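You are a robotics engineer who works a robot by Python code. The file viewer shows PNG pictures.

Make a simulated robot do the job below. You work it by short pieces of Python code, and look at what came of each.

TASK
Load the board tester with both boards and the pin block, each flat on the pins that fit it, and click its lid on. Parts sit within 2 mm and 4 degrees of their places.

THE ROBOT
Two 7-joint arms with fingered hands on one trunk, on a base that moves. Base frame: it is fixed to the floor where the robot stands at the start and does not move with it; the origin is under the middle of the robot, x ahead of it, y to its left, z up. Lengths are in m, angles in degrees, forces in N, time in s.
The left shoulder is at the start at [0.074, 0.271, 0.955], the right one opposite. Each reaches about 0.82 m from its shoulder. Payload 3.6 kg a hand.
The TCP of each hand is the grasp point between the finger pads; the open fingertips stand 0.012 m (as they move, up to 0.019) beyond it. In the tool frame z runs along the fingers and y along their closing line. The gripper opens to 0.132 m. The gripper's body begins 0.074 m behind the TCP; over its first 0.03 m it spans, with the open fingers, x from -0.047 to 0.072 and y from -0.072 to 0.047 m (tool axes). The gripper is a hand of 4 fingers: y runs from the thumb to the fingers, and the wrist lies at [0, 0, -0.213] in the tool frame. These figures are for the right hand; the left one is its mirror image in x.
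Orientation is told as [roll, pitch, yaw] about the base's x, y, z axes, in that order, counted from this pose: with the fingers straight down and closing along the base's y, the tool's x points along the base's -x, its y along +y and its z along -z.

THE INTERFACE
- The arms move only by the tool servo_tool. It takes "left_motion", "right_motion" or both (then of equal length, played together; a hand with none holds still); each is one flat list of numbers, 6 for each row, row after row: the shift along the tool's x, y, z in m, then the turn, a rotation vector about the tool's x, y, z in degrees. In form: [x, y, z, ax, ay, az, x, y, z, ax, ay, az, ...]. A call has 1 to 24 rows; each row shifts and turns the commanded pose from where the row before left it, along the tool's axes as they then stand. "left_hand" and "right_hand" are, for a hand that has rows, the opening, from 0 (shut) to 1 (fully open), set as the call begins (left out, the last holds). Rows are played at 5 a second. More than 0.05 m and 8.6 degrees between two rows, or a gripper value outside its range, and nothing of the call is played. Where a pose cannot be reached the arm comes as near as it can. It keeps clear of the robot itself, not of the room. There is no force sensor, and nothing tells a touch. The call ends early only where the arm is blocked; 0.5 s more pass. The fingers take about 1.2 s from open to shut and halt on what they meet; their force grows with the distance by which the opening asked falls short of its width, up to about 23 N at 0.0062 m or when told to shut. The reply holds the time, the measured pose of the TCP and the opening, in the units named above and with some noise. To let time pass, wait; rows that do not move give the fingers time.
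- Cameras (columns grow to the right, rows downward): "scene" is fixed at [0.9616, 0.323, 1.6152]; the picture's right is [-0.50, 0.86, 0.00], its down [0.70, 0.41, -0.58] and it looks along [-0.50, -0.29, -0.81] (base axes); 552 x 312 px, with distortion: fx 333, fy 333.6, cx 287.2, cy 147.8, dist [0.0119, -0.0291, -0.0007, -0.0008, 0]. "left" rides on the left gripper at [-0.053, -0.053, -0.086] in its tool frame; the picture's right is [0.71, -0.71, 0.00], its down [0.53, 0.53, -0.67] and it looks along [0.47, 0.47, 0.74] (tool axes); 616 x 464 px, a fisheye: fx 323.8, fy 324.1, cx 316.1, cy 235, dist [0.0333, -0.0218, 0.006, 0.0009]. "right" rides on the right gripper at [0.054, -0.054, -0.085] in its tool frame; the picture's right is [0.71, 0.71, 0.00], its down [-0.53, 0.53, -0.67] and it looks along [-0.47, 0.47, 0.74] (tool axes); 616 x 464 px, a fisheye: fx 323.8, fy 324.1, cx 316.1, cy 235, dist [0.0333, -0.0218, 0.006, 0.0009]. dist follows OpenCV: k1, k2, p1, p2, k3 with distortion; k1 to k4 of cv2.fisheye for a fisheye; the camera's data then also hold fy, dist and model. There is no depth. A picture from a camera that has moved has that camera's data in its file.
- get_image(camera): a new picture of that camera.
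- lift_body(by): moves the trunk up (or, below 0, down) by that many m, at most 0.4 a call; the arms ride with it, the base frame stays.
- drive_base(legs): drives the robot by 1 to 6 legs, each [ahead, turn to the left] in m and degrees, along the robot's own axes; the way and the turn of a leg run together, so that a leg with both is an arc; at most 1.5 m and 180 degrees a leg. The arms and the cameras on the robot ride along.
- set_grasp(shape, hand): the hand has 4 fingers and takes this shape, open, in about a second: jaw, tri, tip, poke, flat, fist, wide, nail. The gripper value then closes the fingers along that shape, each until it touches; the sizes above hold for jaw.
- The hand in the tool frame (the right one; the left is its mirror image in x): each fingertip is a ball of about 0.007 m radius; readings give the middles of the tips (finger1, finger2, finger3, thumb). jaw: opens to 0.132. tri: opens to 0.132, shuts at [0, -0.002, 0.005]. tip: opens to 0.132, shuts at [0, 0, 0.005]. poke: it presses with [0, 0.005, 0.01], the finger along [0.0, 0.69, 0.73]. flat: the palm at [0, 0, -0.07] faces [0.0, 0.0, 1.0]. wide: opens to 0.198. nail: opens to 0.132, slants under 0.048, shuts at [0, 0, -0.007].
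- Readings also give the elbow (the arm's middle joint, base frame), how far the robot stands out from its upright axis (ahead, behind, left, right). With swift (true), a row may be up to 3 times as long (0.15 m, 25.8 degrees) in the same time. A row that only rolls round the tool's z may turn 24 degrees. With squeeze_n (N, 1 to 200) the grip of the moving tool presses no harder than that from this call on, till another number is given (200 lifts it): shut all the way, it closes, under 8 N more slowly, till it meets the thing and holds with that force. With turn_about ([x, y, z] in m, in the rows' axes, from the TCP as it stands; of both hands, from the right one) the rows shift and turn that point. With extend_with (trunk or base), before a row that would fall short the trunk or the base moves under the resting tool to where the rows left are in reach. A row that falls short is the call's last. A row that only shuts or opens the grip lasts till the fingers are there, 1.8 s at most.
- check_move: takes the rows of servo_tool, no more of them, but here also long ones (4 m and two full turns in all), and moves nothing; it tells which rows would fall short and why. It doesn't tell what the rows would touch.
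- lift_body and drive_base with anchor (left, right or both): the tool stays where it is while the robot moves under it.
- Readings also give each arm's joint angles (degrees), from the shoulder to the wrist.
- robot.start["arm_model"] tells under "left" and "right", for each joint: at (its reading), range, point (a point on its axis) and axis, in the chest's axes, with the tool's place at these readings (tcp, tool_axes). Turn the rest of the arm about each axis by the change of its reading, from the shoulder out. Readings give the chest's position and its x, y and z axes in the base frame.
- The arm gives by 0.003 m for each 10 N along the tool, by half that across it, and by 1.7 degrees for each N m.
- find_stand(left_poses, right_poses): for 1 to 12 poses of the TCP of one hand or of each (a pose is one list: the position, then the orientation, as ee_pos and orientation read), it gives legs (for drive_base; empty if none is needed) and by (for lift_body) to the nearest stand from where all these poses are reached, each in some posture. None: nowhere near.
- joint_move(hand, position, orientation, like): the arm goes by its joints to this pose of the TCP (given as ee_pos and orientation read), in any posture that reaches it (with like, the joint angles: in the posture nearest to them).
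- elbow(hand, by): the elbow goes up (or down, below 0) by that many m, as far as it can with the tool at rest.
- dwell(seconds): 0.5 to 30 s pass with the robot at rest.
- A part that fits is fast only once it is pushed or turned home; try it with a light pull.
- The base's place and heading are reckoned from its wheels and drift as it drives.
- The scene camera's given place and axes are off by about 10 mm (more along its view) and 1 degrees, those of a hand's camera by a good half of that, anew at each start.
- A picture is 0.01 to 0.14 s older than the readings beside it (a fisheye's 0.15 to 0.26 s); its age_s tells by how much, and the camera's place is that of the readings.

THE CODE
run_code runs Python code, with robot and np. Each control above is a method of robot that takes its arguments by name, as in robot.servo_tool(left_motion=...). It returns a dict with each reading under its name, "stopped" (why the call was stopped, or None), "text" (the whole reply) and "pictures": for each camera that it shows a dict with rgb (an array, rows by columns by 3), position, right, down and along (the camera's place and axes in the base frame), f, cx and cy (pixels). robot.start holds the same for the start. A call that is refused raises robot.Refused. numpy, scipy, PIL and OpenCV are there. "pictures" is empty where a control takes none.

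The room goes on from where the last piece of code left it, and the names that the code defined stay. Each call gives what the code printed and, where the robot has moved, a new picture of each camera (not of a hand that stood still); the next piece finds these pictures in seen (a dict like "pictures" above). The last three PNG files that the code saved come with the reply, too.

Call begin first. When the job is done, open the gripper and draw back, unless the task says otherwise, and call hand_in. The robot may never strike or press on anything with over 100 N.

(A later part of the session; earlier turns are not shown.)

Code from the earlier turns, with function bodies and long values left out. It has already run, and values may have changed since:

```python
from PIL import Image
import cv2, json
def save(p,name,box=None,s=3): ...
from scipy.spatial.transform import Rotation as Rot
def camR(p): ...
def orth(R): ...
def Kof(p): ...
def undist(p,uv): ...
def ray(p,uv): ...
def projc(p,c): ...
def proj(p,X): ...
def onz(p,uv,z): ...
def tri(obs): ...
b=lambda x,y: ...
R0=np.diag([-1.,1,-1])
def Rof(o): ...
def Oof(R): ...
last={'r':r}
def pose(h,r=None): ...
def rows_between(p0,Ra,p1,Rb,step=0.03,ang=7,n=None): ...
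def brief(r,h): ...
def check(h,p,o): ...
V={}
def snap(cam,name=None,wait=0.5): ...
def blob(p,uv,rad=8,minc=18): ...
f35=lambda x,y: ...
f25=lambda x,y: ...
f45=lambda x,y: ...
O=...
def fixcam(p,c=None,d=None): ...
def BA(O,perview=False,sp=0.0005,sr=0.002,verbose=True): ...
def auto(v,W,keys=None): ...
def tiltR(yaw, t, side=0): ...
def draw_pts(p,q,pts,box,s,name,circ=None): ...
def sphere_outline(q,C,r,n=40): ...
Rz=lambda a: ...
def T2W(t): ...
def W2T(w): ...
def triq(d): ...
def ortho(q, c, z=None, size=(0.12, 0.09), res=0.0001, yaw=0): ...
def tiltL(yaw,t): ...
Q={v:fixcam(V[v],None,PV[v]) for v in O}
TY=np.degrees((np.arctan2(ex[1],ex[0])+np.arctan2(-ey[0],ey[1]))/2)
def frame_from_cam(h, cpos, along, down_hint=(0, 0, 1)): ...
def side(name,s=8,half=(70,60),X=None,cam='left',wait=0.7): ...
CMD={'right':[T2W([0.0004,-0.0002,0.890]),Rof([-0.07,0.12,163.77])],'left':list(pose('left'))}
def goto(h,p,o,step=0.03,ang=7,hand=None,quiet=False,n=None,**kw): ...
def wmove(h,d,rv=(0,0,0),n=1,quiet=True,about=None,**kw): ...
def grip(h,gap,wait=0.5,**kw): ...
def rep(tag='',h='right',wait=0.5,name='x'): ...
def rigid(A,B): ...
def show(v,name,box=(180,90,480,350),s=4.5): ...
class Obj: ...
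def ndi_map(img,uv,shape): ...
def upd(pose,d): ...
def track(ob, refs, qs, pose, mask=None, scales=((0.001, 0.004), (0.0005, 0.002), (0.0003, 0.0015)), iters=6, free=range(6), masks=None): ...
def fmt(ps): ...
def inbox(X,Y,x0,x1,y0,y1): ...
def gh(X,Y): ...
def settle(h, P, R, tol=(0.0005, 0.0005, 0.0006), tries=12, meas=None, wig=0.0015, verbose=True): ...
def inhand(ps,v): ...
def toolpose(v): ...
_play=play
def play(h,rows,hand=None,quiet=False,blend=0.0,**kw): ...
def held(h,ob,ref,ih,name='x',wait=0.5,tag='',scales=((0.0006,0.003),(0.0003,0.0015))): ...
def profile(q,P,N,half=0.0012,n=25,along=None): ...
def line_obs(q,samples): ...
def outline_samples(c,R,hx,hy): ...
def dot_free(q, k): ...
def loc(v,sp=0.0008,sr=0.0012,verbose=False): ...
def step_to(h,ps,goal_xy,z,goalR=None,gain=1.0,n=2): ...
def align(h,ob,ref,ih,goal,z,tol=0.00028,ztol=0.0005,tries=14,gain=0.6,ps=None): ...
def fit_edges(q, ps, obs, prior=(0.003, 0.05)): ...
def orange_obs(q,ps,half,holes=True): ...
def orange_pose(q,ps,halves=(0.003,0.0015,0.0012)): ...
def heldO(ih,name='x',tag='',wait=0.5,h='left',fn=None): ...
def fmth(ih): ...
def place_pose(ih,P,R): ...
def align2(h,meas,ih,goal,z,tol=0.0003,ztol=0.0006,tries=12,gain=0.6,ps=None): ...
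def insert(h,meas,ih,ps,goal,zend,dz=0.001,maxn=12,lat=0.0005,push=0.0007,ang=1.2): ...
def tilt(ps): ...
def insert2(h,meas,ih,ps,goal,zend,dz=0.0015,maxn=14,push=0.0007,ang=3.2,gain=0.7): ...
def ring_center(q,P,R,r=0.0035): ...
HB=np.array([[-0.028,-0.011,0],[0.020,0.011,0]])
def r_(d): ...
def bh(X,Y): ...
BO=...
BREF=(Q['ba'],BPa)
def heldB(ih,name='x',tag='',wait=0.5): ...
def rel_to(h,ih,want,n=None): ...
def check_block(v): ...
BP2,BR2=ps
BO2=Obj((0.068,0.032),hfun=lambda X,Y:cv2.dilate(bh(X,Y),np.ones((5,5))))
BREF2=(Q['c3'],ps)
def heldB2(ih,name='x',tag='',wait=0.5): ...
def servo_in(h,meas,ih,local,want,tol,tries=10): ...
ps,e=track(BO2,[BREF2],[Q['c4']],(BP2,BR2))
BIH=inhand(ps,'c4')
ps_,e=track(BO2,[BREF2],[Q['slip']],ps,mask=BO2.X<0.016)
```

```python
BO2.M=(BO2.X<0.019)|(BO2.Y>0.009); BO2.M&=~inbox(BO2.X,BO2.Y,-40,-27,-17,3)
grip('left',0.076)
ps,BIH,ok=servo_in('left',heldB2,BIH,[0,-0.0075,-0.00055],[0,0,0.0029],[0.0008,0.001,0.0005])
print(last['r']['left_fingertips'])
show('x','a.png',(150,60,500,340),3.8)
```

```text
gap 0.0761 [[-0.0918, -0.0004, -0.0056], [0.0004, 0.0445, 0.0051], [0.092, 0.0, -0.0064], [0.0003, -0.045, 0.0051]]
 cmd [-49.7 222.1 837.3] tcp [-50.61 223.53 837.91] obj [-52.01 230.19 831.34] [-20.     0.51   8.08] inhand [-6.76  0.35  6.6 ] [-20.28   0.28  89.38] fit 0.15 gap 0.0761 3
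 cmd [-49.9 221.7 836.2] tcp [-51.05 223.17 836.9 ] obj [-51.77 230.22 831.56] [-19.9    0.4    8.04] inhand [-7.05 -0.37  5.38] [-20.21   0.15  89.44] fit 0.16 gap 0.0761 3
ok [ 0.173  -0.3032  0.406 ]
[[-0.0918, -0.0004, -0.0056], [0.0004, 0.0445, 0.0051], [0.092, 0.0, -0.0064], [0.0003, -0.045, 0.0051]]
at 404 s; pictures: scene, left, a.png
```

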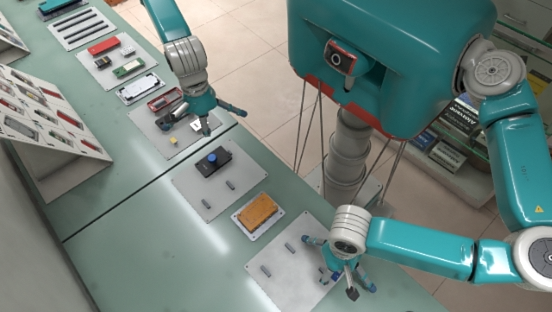

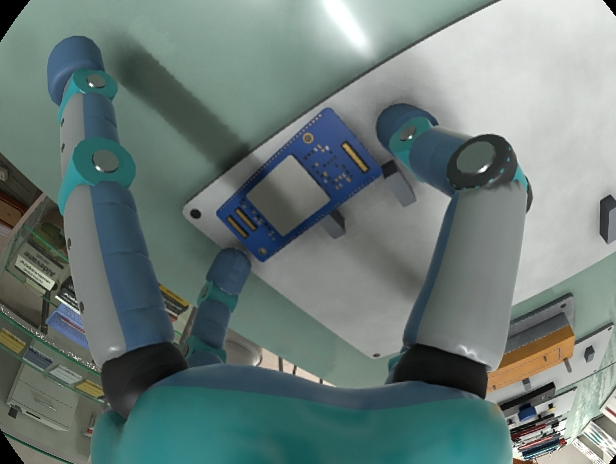

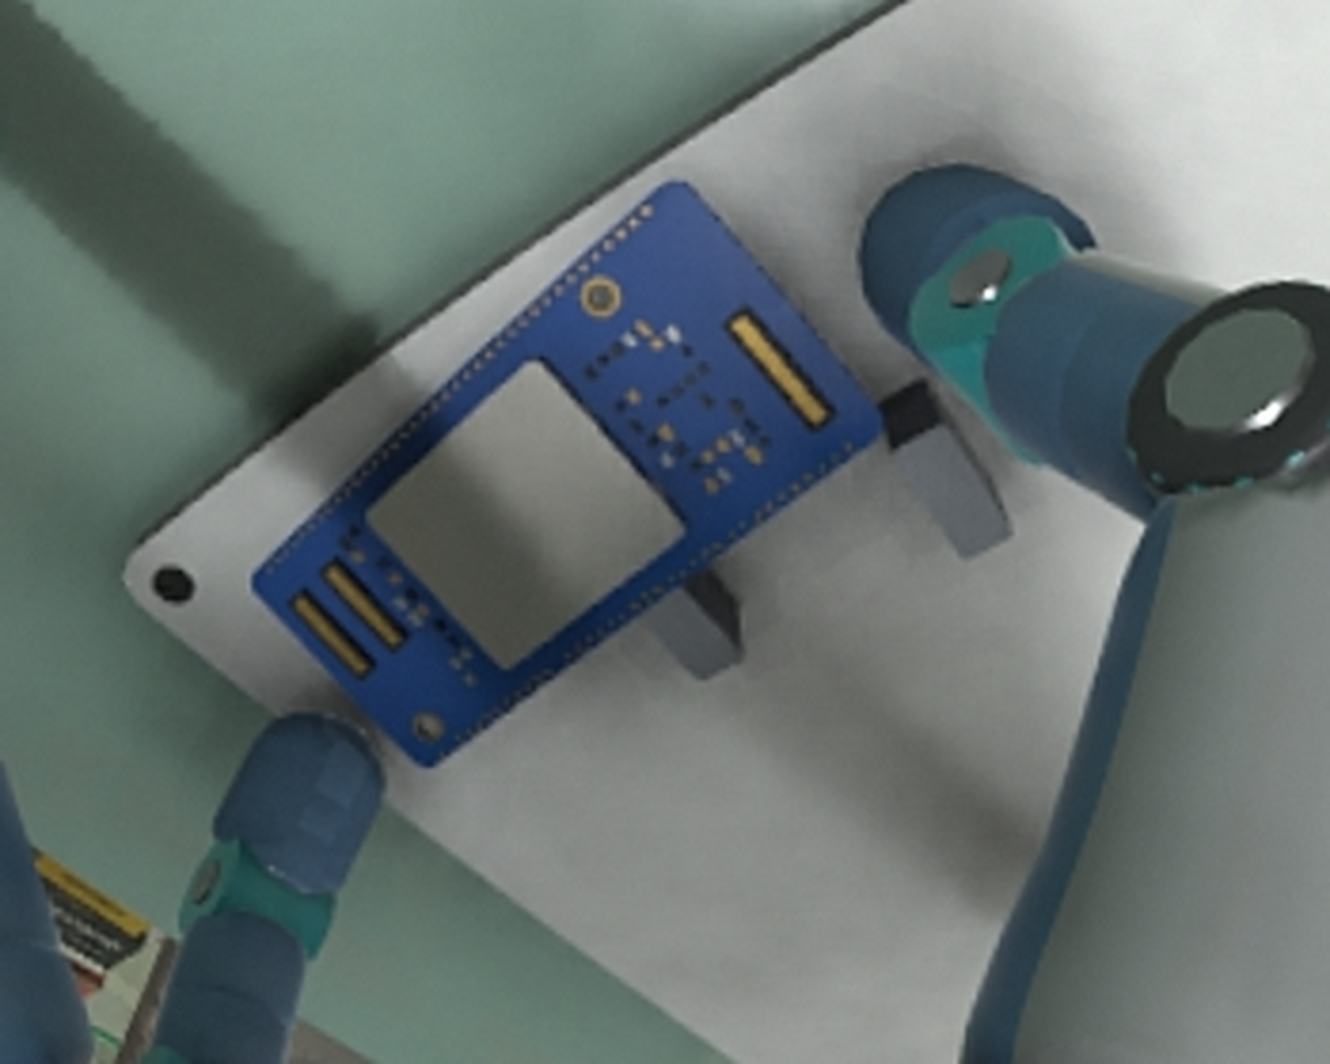

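```python
grip('left',0,squeeze_n=4,wait=1.0)
ps,BIH=heldB2(BIH)
wmove('left',[0,0,0.003],n=3)
ps,BIH=heldB2(BIH)
print(last['r']['left_fingertips'])
show('x','a.png',(150,60,500,340),3.8)
```

```text
gap 0.0363 [[-0.0958, 0.0001, -0.0089], [0.0, 0.0254, 0.0048], [0.0961, -0.0003, -0.0087], [-0.0001, -0.0238, 0.0053]]
 cmd [-49.9 221.7 836.2] tcp [-50.87 223.34 837.29] obj [-49.16 232.86 837.02] [-24.04  -1.27   9.6 ] inhand [-9.16 -3.11  0.3 ] [-24.34  -1.46  91.02] fit 0.75 gap 0.0173 2
 cmd [-49.9 221.7 839.2] tcp [-50.66 223.27 839.68] obj [-49.39 232.52 839.03] [-24.93  -3.02  10.79] inhand [-8.95 -2.65  0.69] [-25.24  -3.26  92.14] fit 0.74 gap 0.0003 3
[[-0.0872, -0.0002, -0.003], [0.0007, 0.0055, 0.0037], [0.0878, 0.0002, -0.0038], [0.0002, -0.0054, 0.005]]
at 409 s; pictures: scene, left, a.png
```

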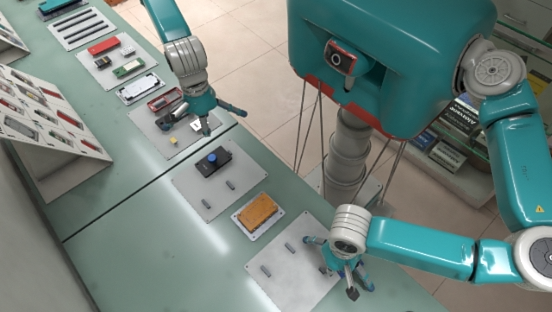

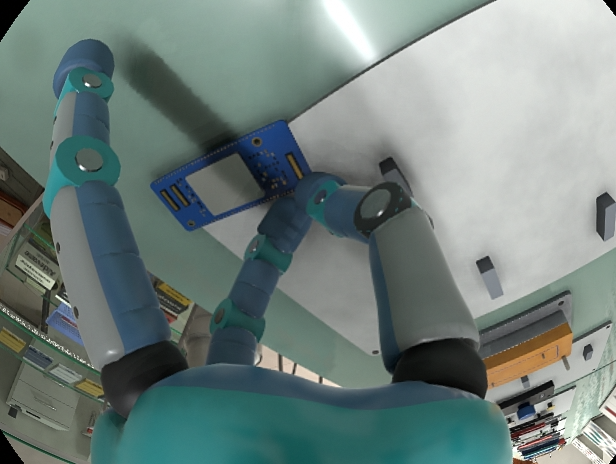

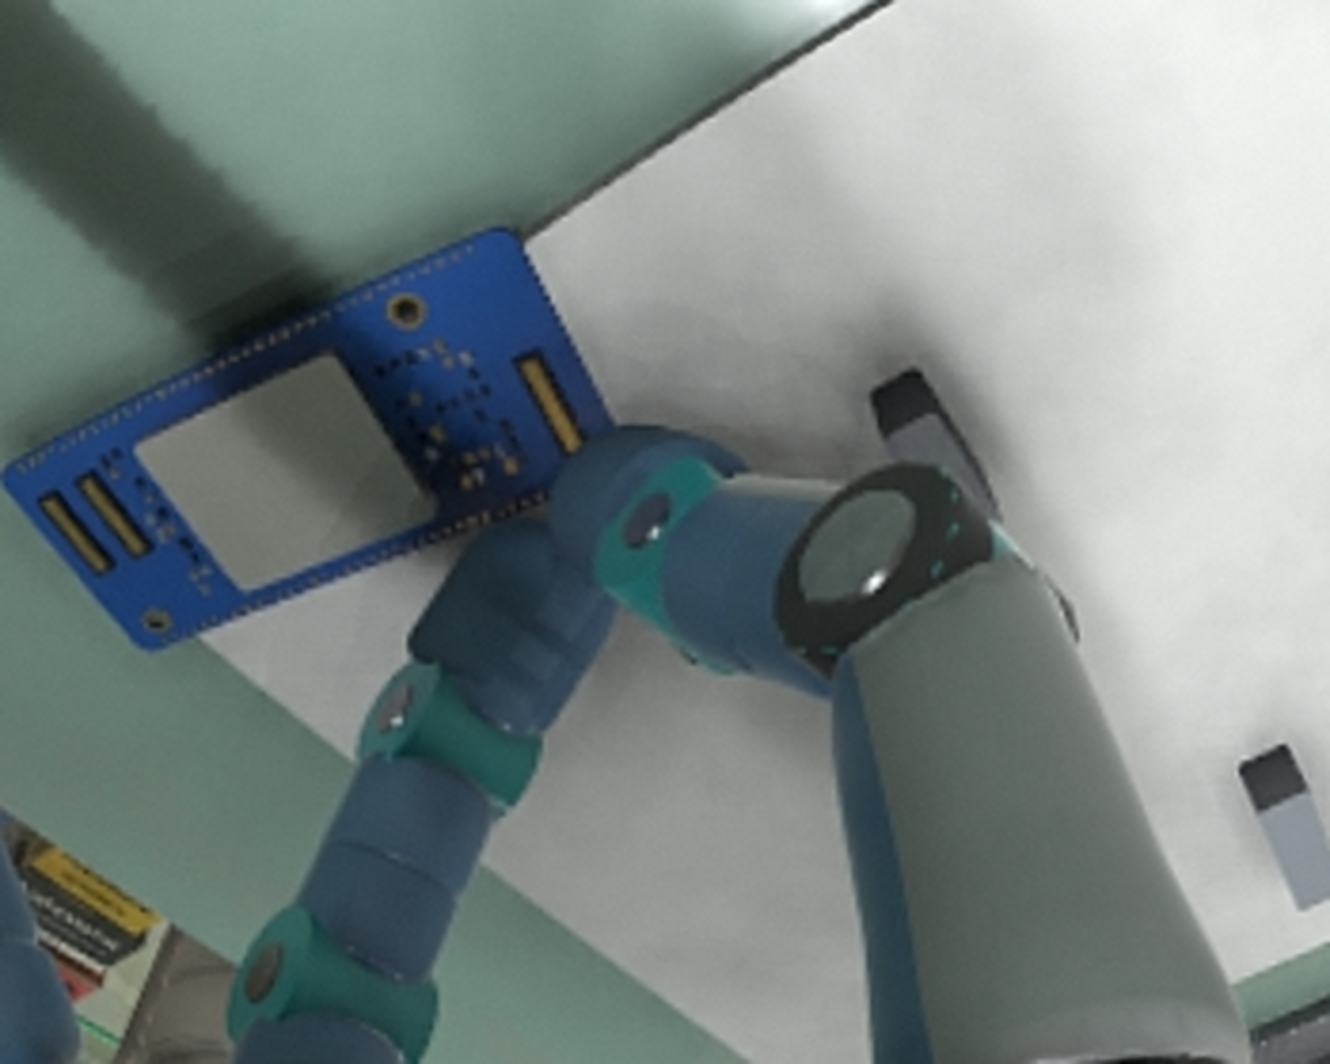

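```python
wmove('left',[0,0,0.02],n=5)
grip('left',0.132)
goto('left',T2W([-0.075,0.24,0.89]),[0,0,TY+90],quiet=True)
snap('left','d1',0.7); loc('d1',verbose=True); save(V['d1'],'b.png',(130,0,480,300),3.5)
goto('left',T2W([-0.075,0.24,0.89]),[0,0,TY],quiet=True)
snap('left','d0',0.7); loc('d0',verbose=True); save(V['d0'],'a.png',(130,0,480,300),3.5)
goto('left',T2W([-0.075,0.24,0.89]),[0,0,TY+180],quiet=True)
snap('left','d2',0.7); loc('d2',verbose=True); save(V['d2'],'c.png',(130,0,480,300),3.5)
```

```text
gap 0.1311 [[-0.0962, 0.0006, -0.0087], [-0.0001, 0.0728, 0.0049], [0.0958, 0.0, -0.0082], [-0.0002, -0.0719, 0.0057]]
d1 ['D'] lines 0 d [ 0.03  0.03 -0.04] [ 0. -0.  0.] res [-0. -0.]
d0 [] lines 0 d [0. 0. 0.] [0. 0. 0.] res []
d2 ['A', 'L3', 'L4'] lines 0 d [ 0.24  1.95 -0.34] [ 0.05 -0.03  0.01] res [ 0.2 -0.7  0.   0.6  0.2 -0. ]
at 425 s; pictures: scene, left, b.png, a.png, c.png
```

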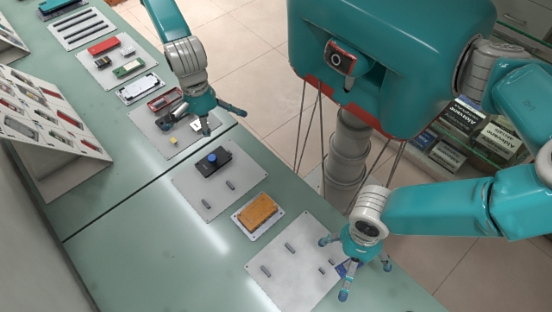

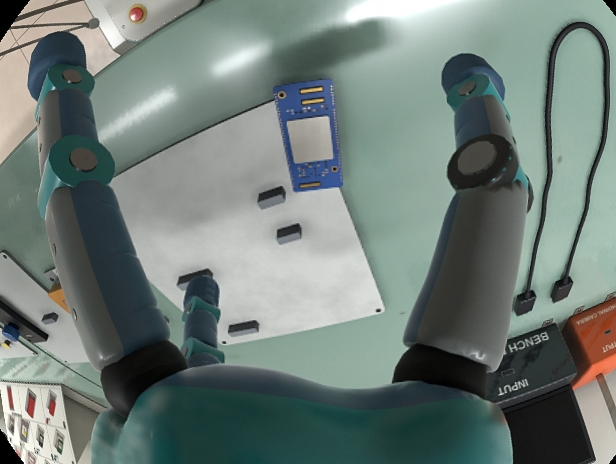

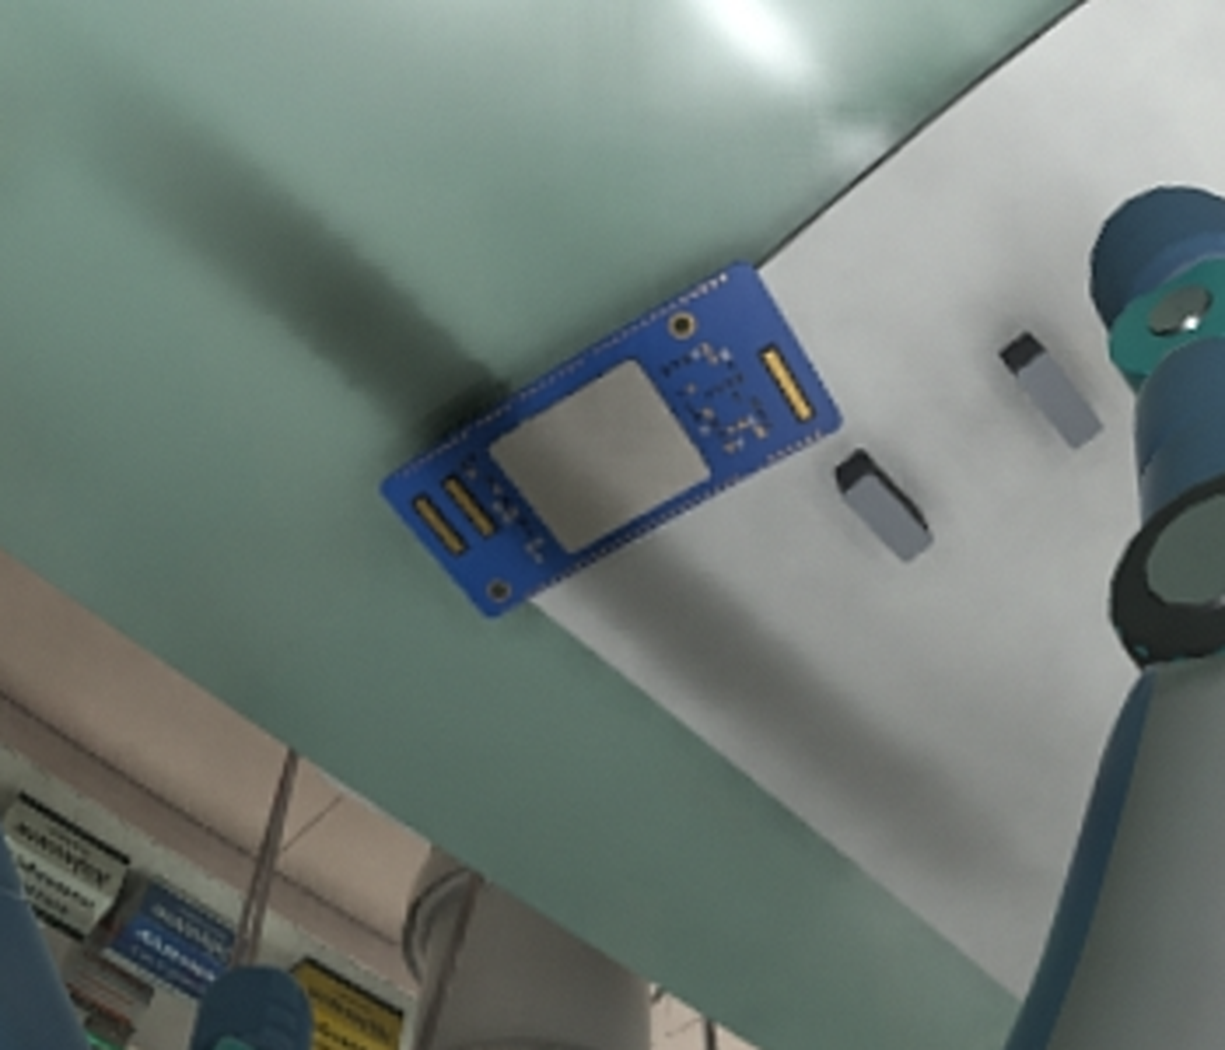

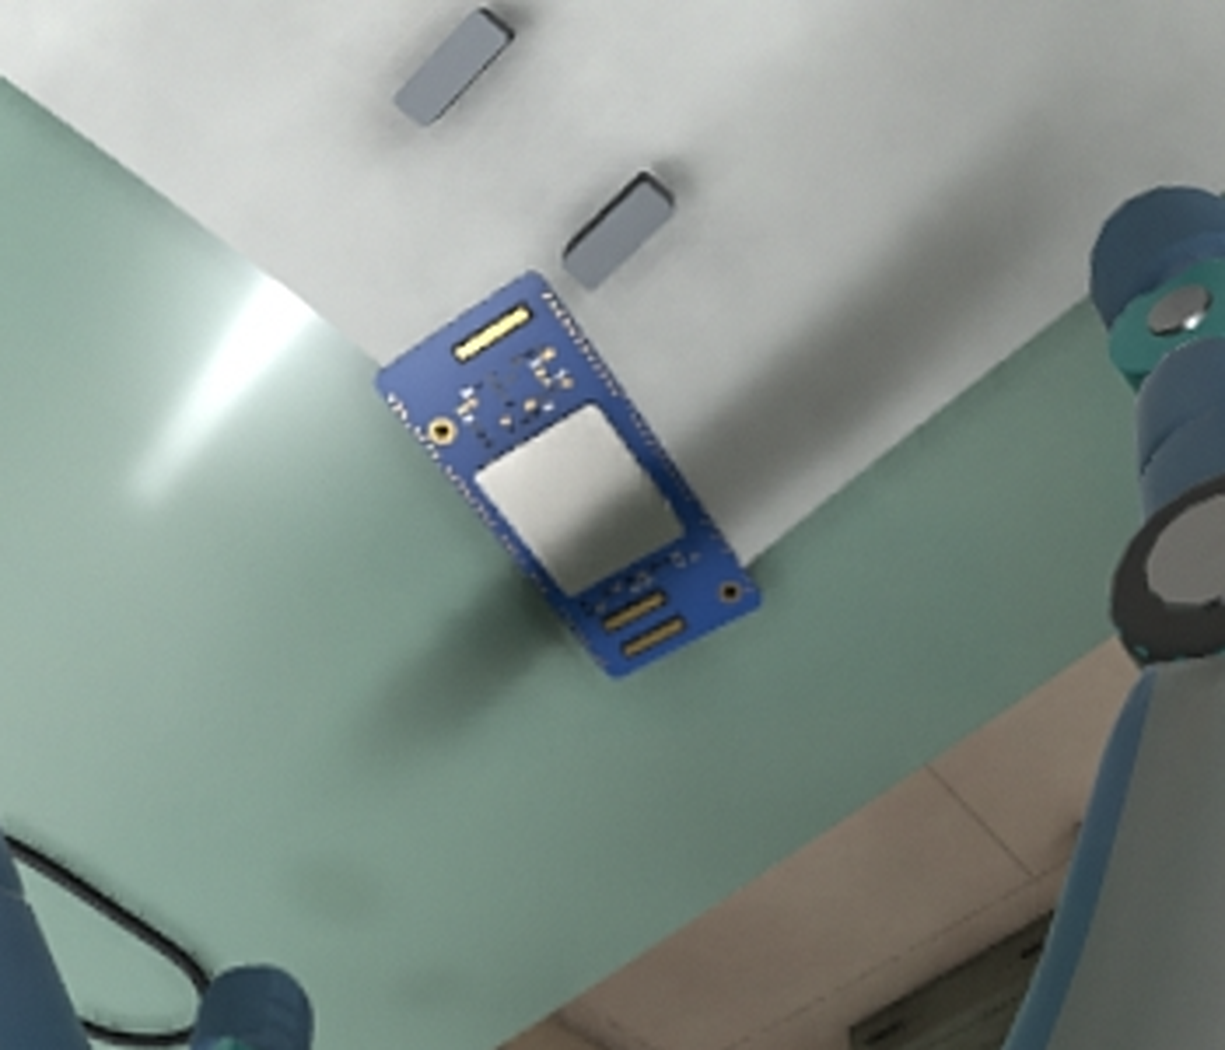

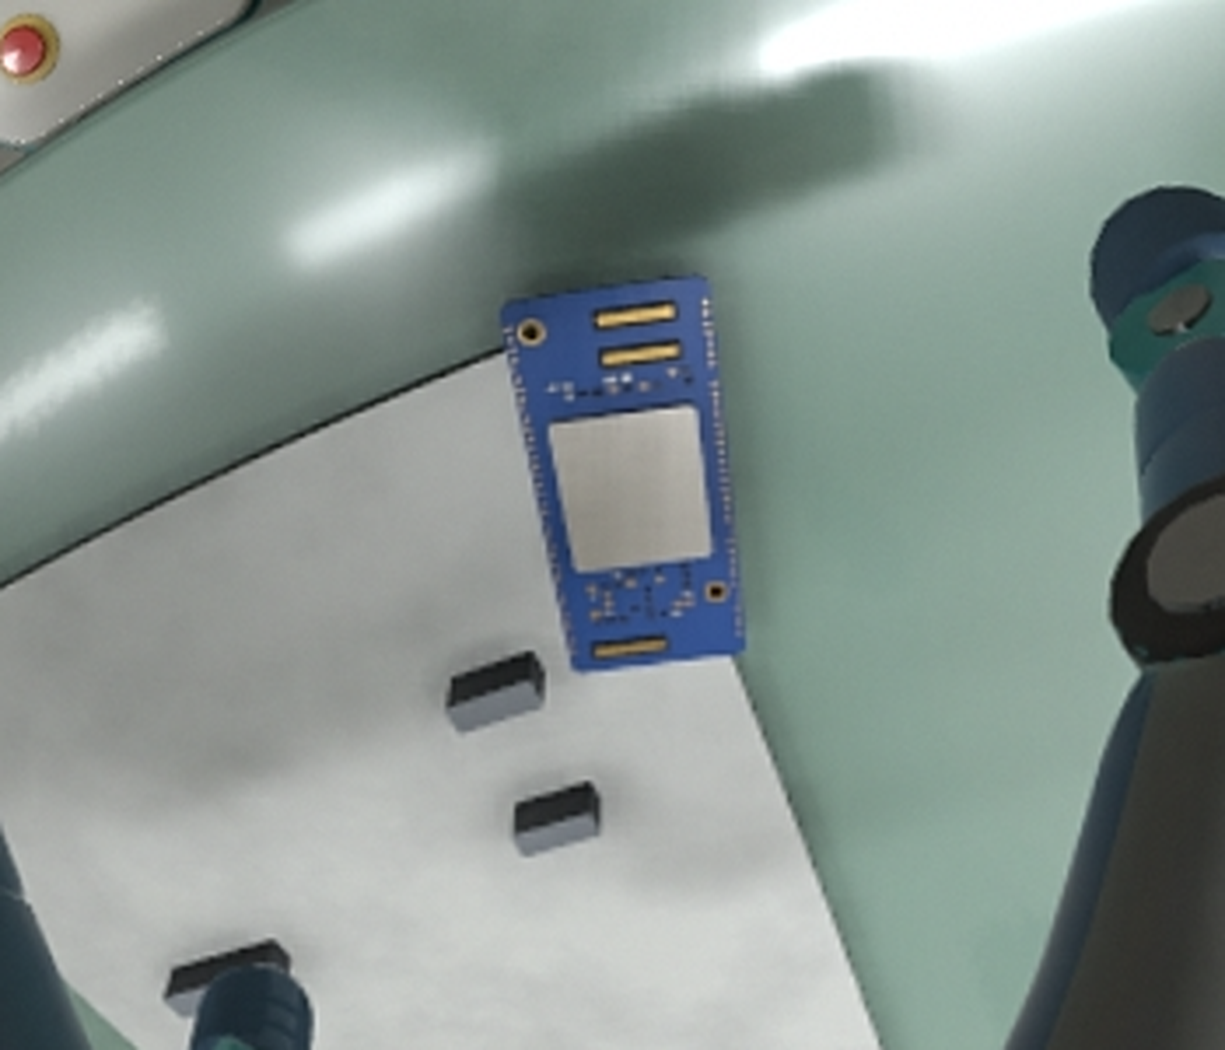

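```python
brief(last['r'],'left'); print(Oof(CMD['left'][1]))
for n,d in {'bar far':{'c2':f35(685,1036)},}.items(): pass
goto('left',T2W([0.03,0.17,0.90]),[0,0,TY+90],quiet=True)
r=robot.set_grasp(shape='nail',hand='left'); last['r']=r
grip('left',0.020)
goto('left',T2W([0.08,0.115,0.87]),[0,0,TY+90])
snap('left','x',0.7); loc('x',verbose=True); print(fmt(toolpose('x')))
Image.fromarray(ortho(Q['x'],T2W([0.08,0.115,0.8344]),None,(0.05,0.06),0.0001,TY)).save('a.png')
```

```text
left t 425.1 pos [0.6728, 0.3517, 0.8915] ori [-0.7, 1.4, -171.6] gap 0.1311 q [110.5, 59.6, -132.5, 122.6, -89.1, 42.3, -173.1] stop None
[  0.       0.     163.5763]
!! measured-commanded [-82.8943  99.5062  -8.8   ]
!! measured-commanded [-81.5943 100.0062  -9.    ]
gap 0.0202 [[-0.0962, 0.0006, -0.0087], [-0.0009, 0.0174, -0.007], [0.0958, 0.0, -0.0082], [-0.0005, -0.0178, -0.0073]]
!! measured-commanded [-112.6035  167.3989   20.4   ]
left t 430.7 pos [0.6758, 0.3526, 0.8904] ori [-0.6, 1.8, -172.1] gap 0.0202 q [112.3, 58.4, -135.5, 122.5, -88.9, 39.6, -173.2] stop None
x ['A', 'L4'] lines 0 d [0.8  0.53 0.98] [-0.   -0.04  0.02] res [-0.   0.   0.3  0.2]
[-74.39 245.24 891.17] [-179.33   -1.82   24.37]
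at 431 s; pictures: scene, left, a.png
```

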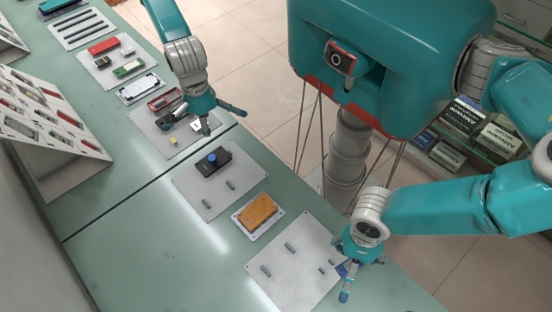

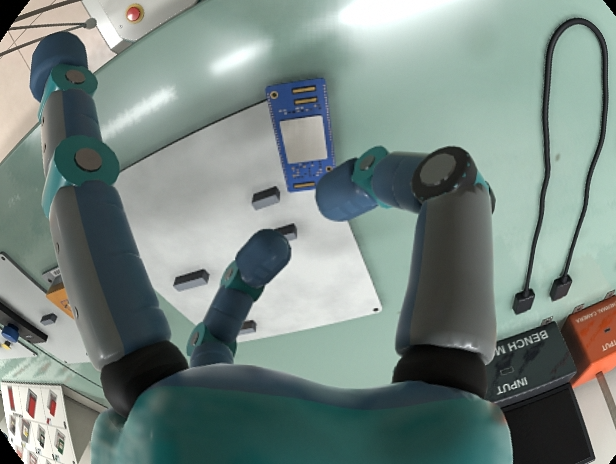

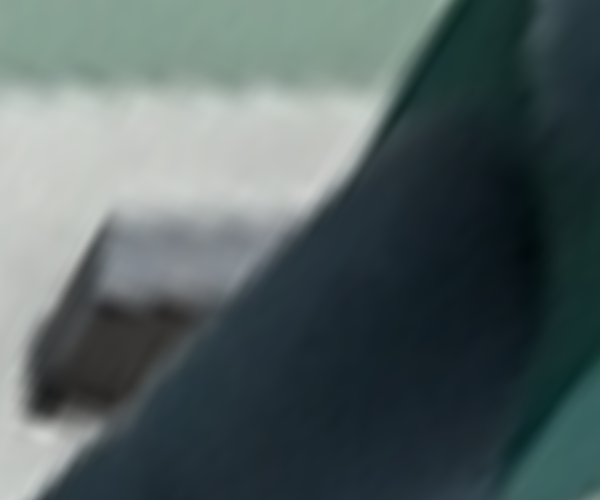

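```python
def play(h,rows,hand=None,quiet=False,blend=0.0,**kw):
    r=_play(h,rows,hand,quiet,blend,**kw); pm,Rm=pose(h)
    if np.linalg.norm(pm-CMD[h][0])>0.012 or np.degrees(Rot.from_matrix(Rm@CMD[h][1].T).magnitude())>4 or r['stopped']:
        print(r['text']); CMD[h]=[pm,Rm]; raise RuntimeError('move fell short')
    return r
CMD['left']=list(pose('left'))
goto('left',T2W([-0.06,0.23,0.905]),[0,0,-100])
goto('left',T2W([-0.02,0.2,0.905]),[0,0,-16])
goto('left',T2W([0.05,0.16,0.905]),[0,0,TY+90])
def resync(h):
    snap(h,'x',0.6); loc('x'); P,R=toolpose('x'); print('true-cmd',((P-CMD[h][0])@Rz(TY)*1000).round(1),np.degrees(Rot.from_matrix(R@CMD[h][1].T).as_rotvec()).round(2),list(O['x'])); CMD[h]=[P,R]
resync('left')
goto('left',T2W([0.08,0.115,0.87]),[0,0,TY+90])
resync('left')
Image.fromarray(ortho(Q['x'],T2W([0.08,0.115,0.8344]),None,(0.05,0.06),0.0001,TY)).save('a.png')
```

```text
left t 434.1 pos [0.6894, 0.3337, 0.9058] ori [0.3, -0.1, -99.6] gap 0.0202 q [104.8, 61.7, -121.8, 118.6, -85.5, 49.7, -105.8] stop None
left t 436.9 pos [0.7198, 0.2943, 0.9065] ori [0.1, -0.3, -16.0] gap 0.0202 q [108.0, 52.5, -124.1, 108.6, -75.6, 47.5, -27.4] stop None
left t 440.0 pos [0.7741, 0.2356, 0.9064] ori [-0.4, -0.2, 73.9] gap 0.0202 q [110.7, 37.6, -129.6, 88.7, -55.3, 46.0, 47.3] stop None
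true-cmd [ 2.1 -0.5  1.9] [ 0.11 -0.47 -0.1 ] ['B', 'R2', 'R3', 'R4']
left t 441.6 pos [0.7877, 0.1836, 0.8697] ori [0.0, 0.2, 73.5] gap 0.0202 q [103.6, 27.8, -126.0, 74.1, -53.2, 49.0, 45.1] stop None
true-cmd [ 0.2 -0.2  0. ] [-0.13 -0.11 -0.07] ['B', 'D', 'L1', 'R2', 'R4']
at 442 s; pictures: scene, left, a.png
```

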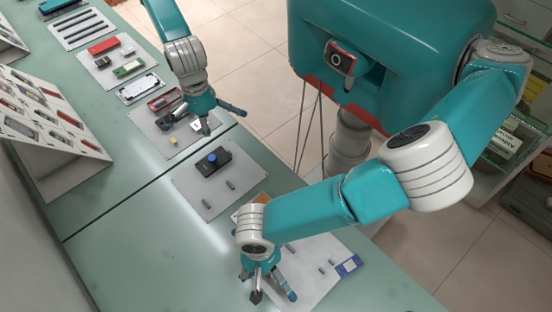

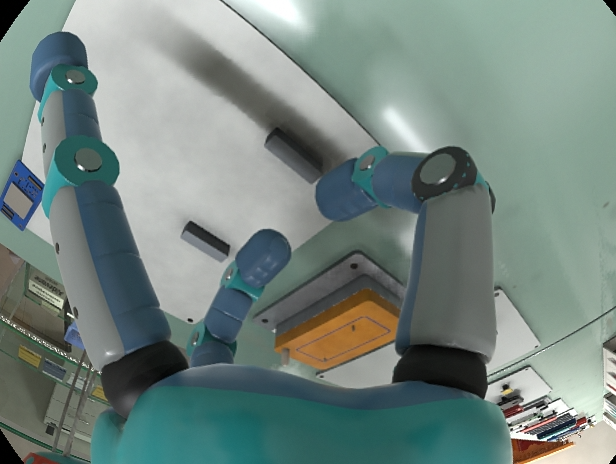

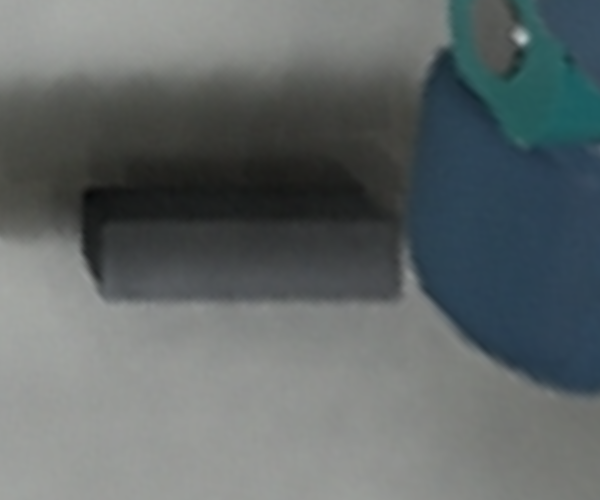

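```python
def tcp(h='left',wait=0.5):
    snap(h,'x',wait); loc('x'); return W2T(toolpose('x')[0])*1000
goto('left',T2W([0.079,0.12,0.8375]),[0,0,TY+90],step=0.01,quiet=True)
log=[]
for z in (0.8293,0.8308,0.8320,0.8332,0.8344):
    goto('left',T2W([0.079,0.12,z]),[0,0,TY+90],step=0.003,quiet=True)
    a=tcp(); play('left',[[0]*6],hand=0,squeeze_n=4,quiet=True); b=tcp(wait=1.2); r=last['r']; ft=np.array(r['left_fingertips'])*1000
    print('z',a.round(1),'->',b.round(1),'gap',r['left_finger_gap'],'tips',ft[[1,3],1:].round(1).tolist(),'side',ft[0].round(0),len(O['x']))
    log.append(V['x'])
    play('left',[[0]*6],hand=0.020/0.132,quiet=True)
wmove('left',[0,0,0.02],n=3)
Image.fromarray(np.vstack([np.hstack([cv2.resize(p['rgb'][140:300,220:400],None,fx=2.8,fy=2.8,interpolation=cv2.INTER_CUBIC) for p in row]) for row in (log[:3],log[3:]+log[-1:])])).save('a.png')
```

```text
z [ 79.1 121.5 830.4] -> [ 79.5 121.1 830.2] gap 0.0035 tips [[8.9, -6.4], [-7.7, -7.7]] side [-87.   0.  -3.] 2
z [ 79.4 120.9 831.1] -> [ 79.2 120.8 831.1] gap 0.0025 tips [[9.0, -5.7], [-7.6, -7.7]] side [-88.   0.  -2.] 4
z [ 78.9 120.8 832.8] -> [ 79.  120.7 832.7] gap 0.0009 tips [[8.3, -6.3], [-8.7, -4.9]] side [-86.   0.  -1.] 4
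z [ 79.2 120.8 833.5] -> [ 79.3 120.8 833.5] gap 0.0001 tips [[5.3, -7.7], [-4.6, -6.7]] side [-83.   0.   1.] 4
z [ 78.8 120.7 835.1] -> [ 78.8 120.6 835. ] gap 0.0001 tips [[4.8, -7.7], [-4.7, -7.2]] side [-84.  -1.   0.] 3
at 469 s; pictures: scene, left, a.png
```

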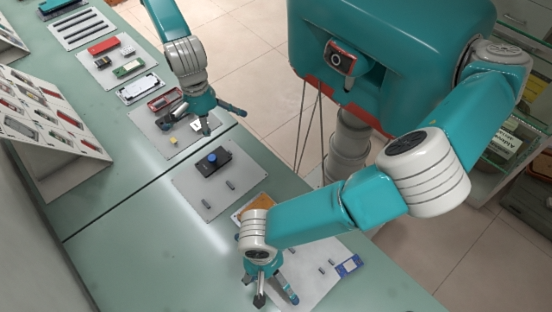

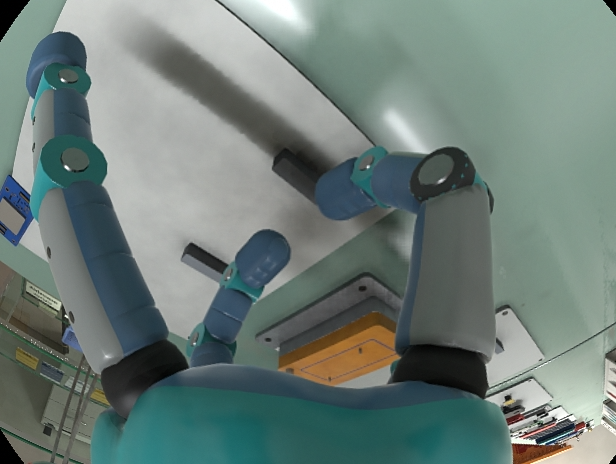

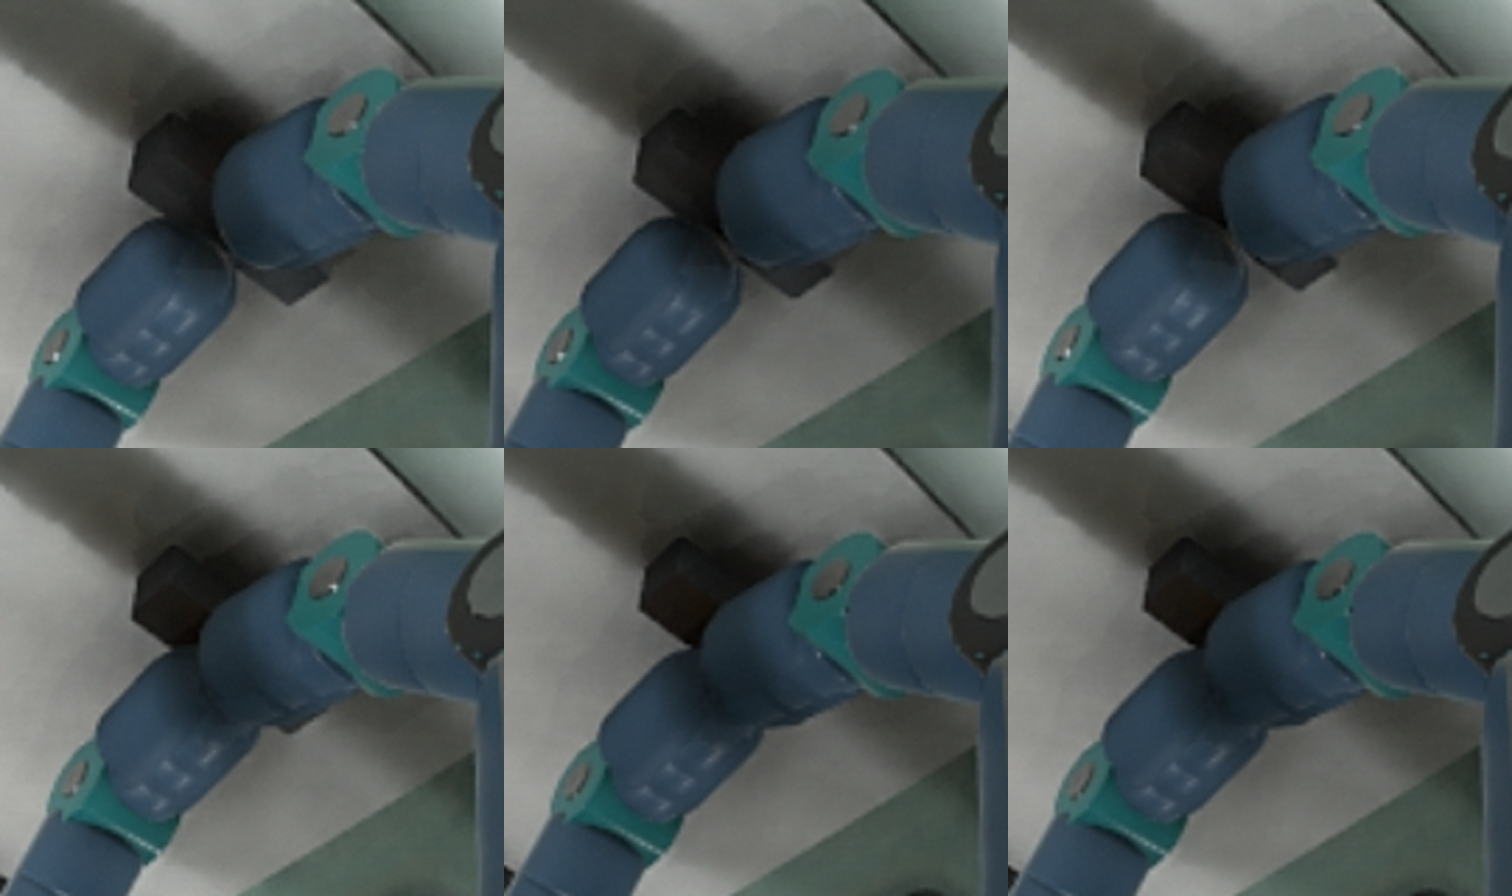

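```python
g13=lambda x,y:(130+x/3.5-0.5,y/3.5-0.5)
hs=[tri([(Q[v],g13(*uv)) for v,uv in d.items()]) for d in ({'d0':(730,592),'d1':(498,590),'d2':(531,331)},{'d0':(442,430),'d1':(681,324),'d2':(716,592)})]
for X,e in hs: print(W2T(X),e)
dv=hs[1][0]-hs[0][0]; byaw3=np.degrees(np.arctan2(dv[1],dv[0])-np.arctan2(22,48)); BR3=Rz(byaw3); BP3=(hs[0][0]+hs[1][0])/2-BR3@HB.mean(0); BP3[2]=0.8264
print(fmt((BP3,BR3)))
wmove('left',[0,0,0.03],n=2)
goto('left',T2W([0.0,0.2,0.885]),[0,0,20],hand=0.041/0.132,quiet=True)
goto('left',[BP3[0],BP3[1],0.87],[0,0,byaw3],quiet=True)
goto('left',[BP3[0],BP3[1],0.838],[0,0,byaw3],step=0.012)
snap('left','e0',0.7); loc('e0',verbose=True); print(fmt(toolpose('e0')))
ps,e=track(BO,[BREF],[Q['e0']],(BP3,BR3),scales=((0.002,0.006),(0.001,0.004),(0.0005,0.002),(0.0003,0.0015))); print(fmt(ps),e); BIH=inhand(ps,'e0'); print(fmth(BIH))
show('e0','a.png',(150,70,470,330),4.2)
Image.fromarray(ortho(Q['e0'],T2W([-0.07,0.235,0.8255]),None,(0.11,0.09),0.00012,TY)).save('b.png')
```

```text
[-0.1017  0.2422  0.8272] [0.0008, 0.0005, 0.0003]
[-0.05    0.2527  0.8272] [0.0006, 0.0003, 0.0004]
[-71.99 246.53 826.4 ] [  0.     0.   -13.16]
left t 475.1 pos [0.6791, 0.3539, 0.8371] ori [-0.2, 0.3, -29.3] gap 0.0395 q [96.9, 59.0, -125.7, 116.6, -94.9, 43.2, -31.5] stop None
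e0 [] lines 0 d [0. 0. 0.] [0. 0. 0.] res []
[-71.89 246.2  838.17] [-179.85   -0.25  167.06]
[-72.25 244.79 827.13] [ -0.08   0.19 -12.78] 0.2557925879955292
inhand [-0.01 -1.43 11.04] [   0.07   -0.06 -179.84]
at 476 s; pictures: scene, left, a.png, b.png
```

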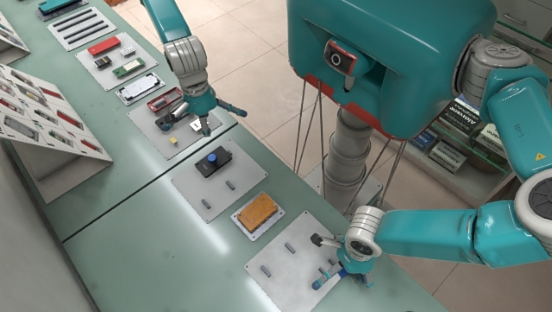

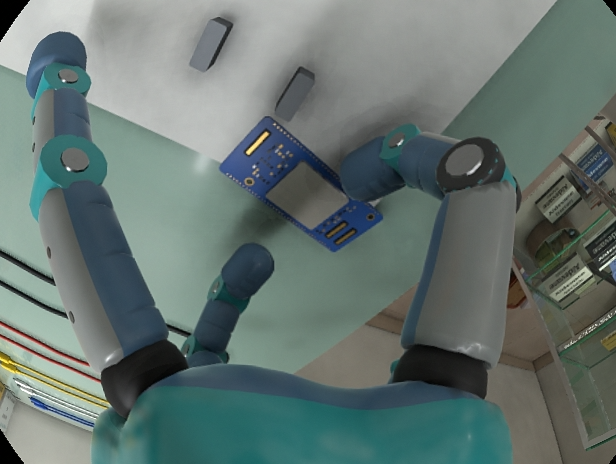

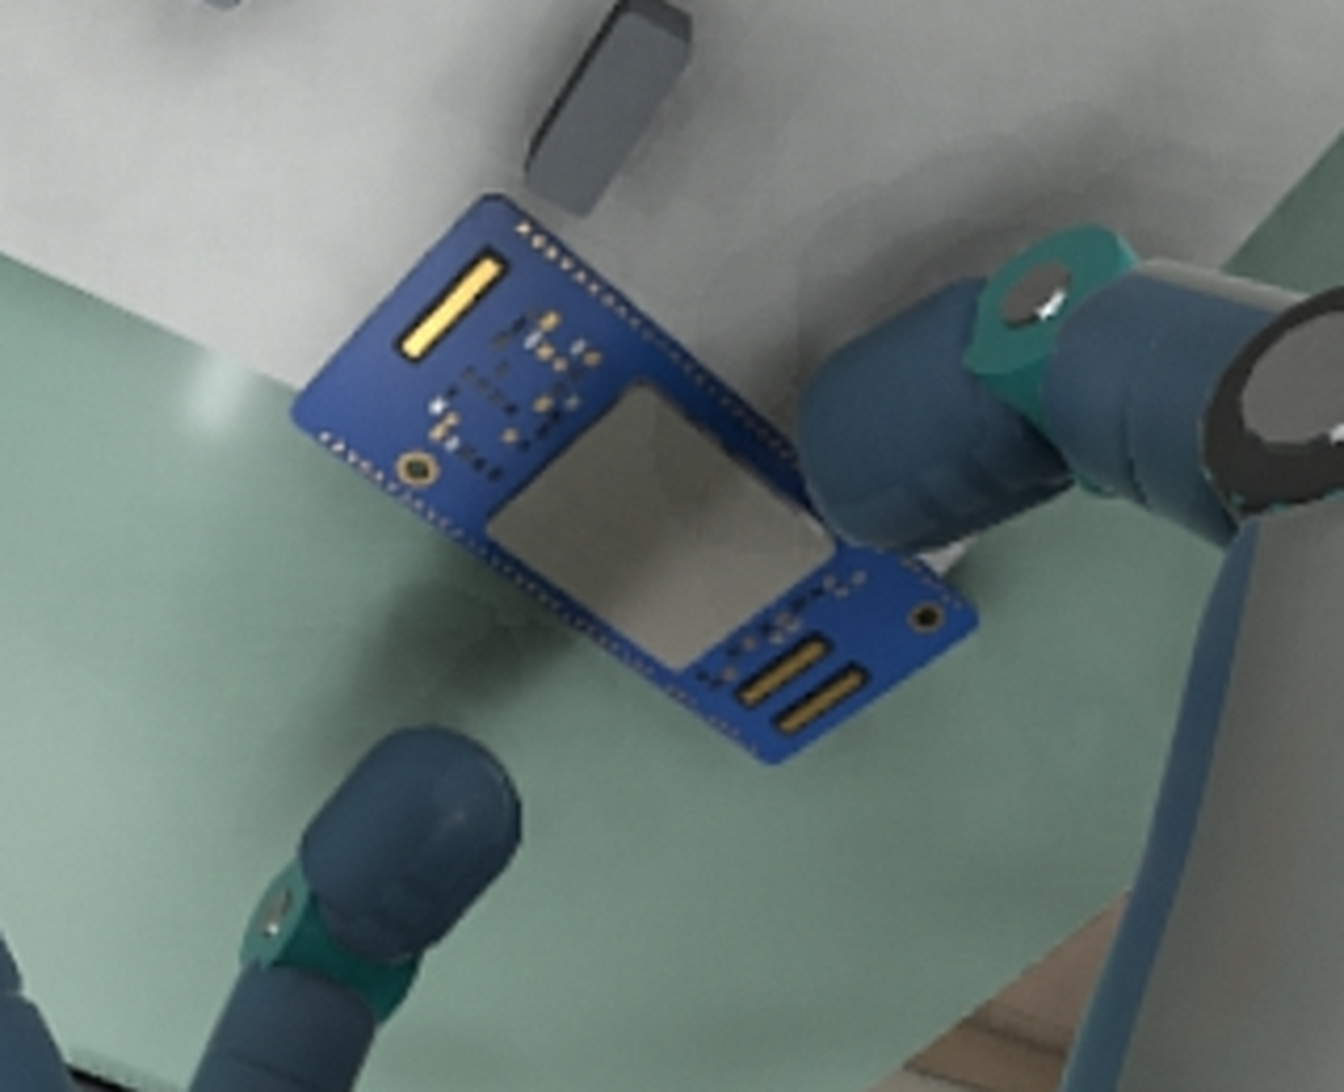

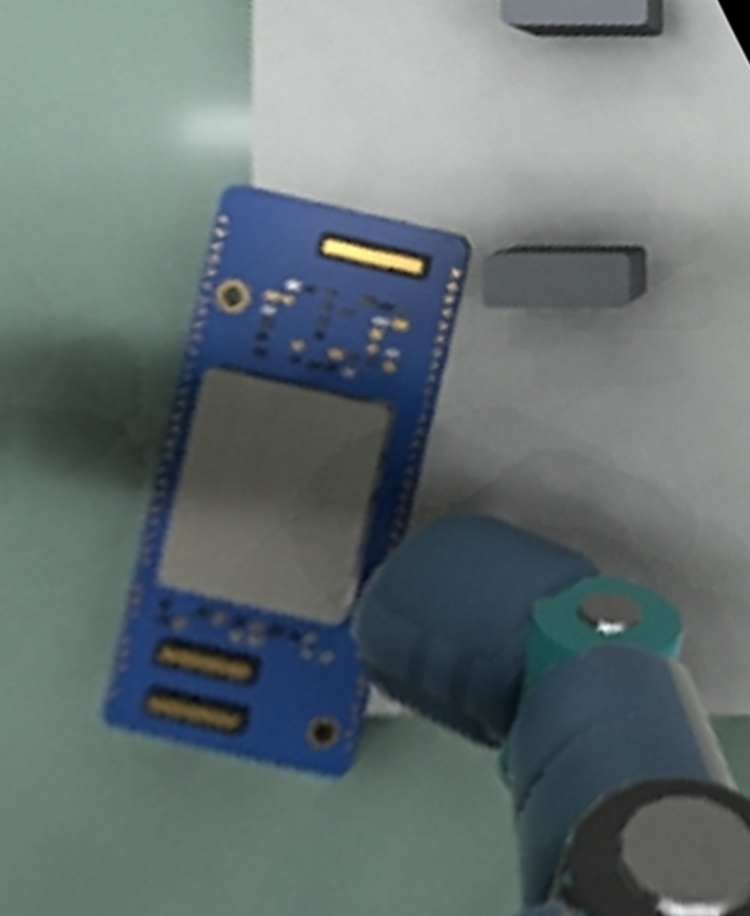

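```python
print(W2T(onz(Q['e0'],[(150+905/4.2,70+1065/4.2),(150+1125/4.2,70+888/4.2),(300,372)],0.8211))*1000)
print(W2T(onz(Q['d1'],[g13(0,550),g13(420,840),g13(760,1048)],0.8211))*1000)
print(last['r']['left_fingertips'])
print(robot.start['arm_model']['left'].keys())
```

```text
[[-160.6339  315.8628  821.1   ]
 [-159.335   266.1218  821.1   ]
 [-163.1931  406.1784  821.1   ]]
[[-160.6229  313.914   821.1   ]
 [-161.2928  214.1093  821.1   ]
 [-158.8608  112.7501  821.1   ]]
[[-0.0962, 0.0, -0.0089], [-0.0005, 0.0264, -0.0075], [0.0945, -0.0004, -0.0083], [0.0013, -0.0279, -0.0056]]
dict_keys(['at', 'range', 'point', 'axis', 'slides', 'tcp', 'tool_axes'])
at 476 s; pictures: none, as the robot has not moved
```

```python
BREF3=(Q['e0'],ps)
def heldB3(ih,name='x',tag='',wait=0.5): return held('left',BO,BREF3,ih,name=name,tag=tag,wait=wait)
byaw3=np.degrees(np.arctan2(ps[1][1,0],ps[1][0,0]))
Rn=Rz(byaw3)@Rot.from_euler('xy',[-1,-1.5],degrees=True).as_matrix()@R0
goto('left',CMD['left'][0]+Rz(TY)@np.array([0,-0.001,-0.006]),Rn,n=3,quiet=True)
ps,BIH=heldB3((BIH[0]+[0,0.001,-0.006],Rn.T@ps[1]))
ps,BIH,ok=servo_in('left',heldB3,BIH,[0,0,0],[0,-0.0003,-0.0015],[0.001,0.0008,0.0007])
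print(last['r']['left_fingertips'])
for i in range(4):
    if BIH[0][2]<-0.0034: break
    play('left',[[0.5*BIH[0][0],0.5*(BIH[0][1]+0.0003),0.001,0,0,0]],quiet=True)
    ps,BIH=heldB3(BIH); print(last['r']['left_fingertips'])
show('x','a.png',(150,70,470,330),4.2)
```

```text
cmd [-72.  245.5 832. ] tcp [-72.32 245.94 832.4 ] obj [-72.26 245.36 826.81] [ -0.08   0.23 -12.75] inhand [-0.07 -0.44  5.6 ] [  1.     1.31 179.67] fit 0.13 gap 0.0395 0
 cmd [-71.8 245.2 825.9] tcp [-70.24 246.18 825.56] obj [-70.78 246.47 826.52] [  0.11   0.13 -12.78] inhand [ 0.57  0.15 -0.98] [  1.06   1.27 179.7 ] fit 0.13 gap 0.0395 0
ok [0.5676 0.4489 0.5238]
[[-0.0962, 0.0, -0.0089], [-0.0005, 0.0264, -0.0075], [0.0945, -0.0004, -0.0083], [0.0013, -0.0279, -0.0056]]
 cmd [-72.  245.5 824.9] tcp [-71.67 245.04 824.96] obj [-71.67 245.09 826.94] [  0.01   0.19 -12.82] inhand [-0.03  0.02 -1.98] [  0.97   1.31 179.7 ] fit 0.13 gap 0.0395 0
[[-0.0962, 0.0, -0.0089], [-0.0005, 0.0264, -0.0075], [0.0945, -0.0004, -0.0083], [0.0013, -0.0279, -0.0056]]
 cmd [-71.9 245.6 823.9] tcp [-71.04 245.47 824.35] obj [-71.81 245.54 827.24] [ -0.03   0.22 -12.78] inhand [ 0.71 -0.15 -2.9 ] [  1.     1.29 179.69] fit 0.14 gap 0.0395 0
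[[-0.0962, 0.0, -0.0089], [-0.0005, 0.0264, -0.0075], [0.0945, -0.0004, -0.0083], [0.0013, -0.0279, -0.0056]]
 cmd [-72.3 245.7 822.9] tcp [-71.49 246.14 822.98] obj [-71.59 246.46 826.36] [ -0.04   0.2  -12.77] inhand [ 0.1   0.22 -3.39] [  1.12   1.32 179.7 ] fit 0.14 gap 0.0399 0
[[-0.0962, 0.0, -0.0089], [-0.0005, 0.0264, -0.0075], [0.0945, -0.0004, -0.0083], [0.0001, -0.0269, -0.007]]
 cmd [-72.2 246.  821.9] tcp [-72.98 246.5  823.4 ] obj [-72.34 245.37 827.32] [  0.05   0.28 -12.75] inhand [-0.94 -1.04 -3.89] [  1.05   1.33 179.68] fit 0.14 gap 0.0402 0
[[-0.0962, 0.0, -0.0089], [-0.0005, 0.0264, -0.0075], [0.0945, -0.0004, -0.0083], [0.0003, -0.0276, -0.0059]]
at 482 s; pictures: scene, left, a.png
```

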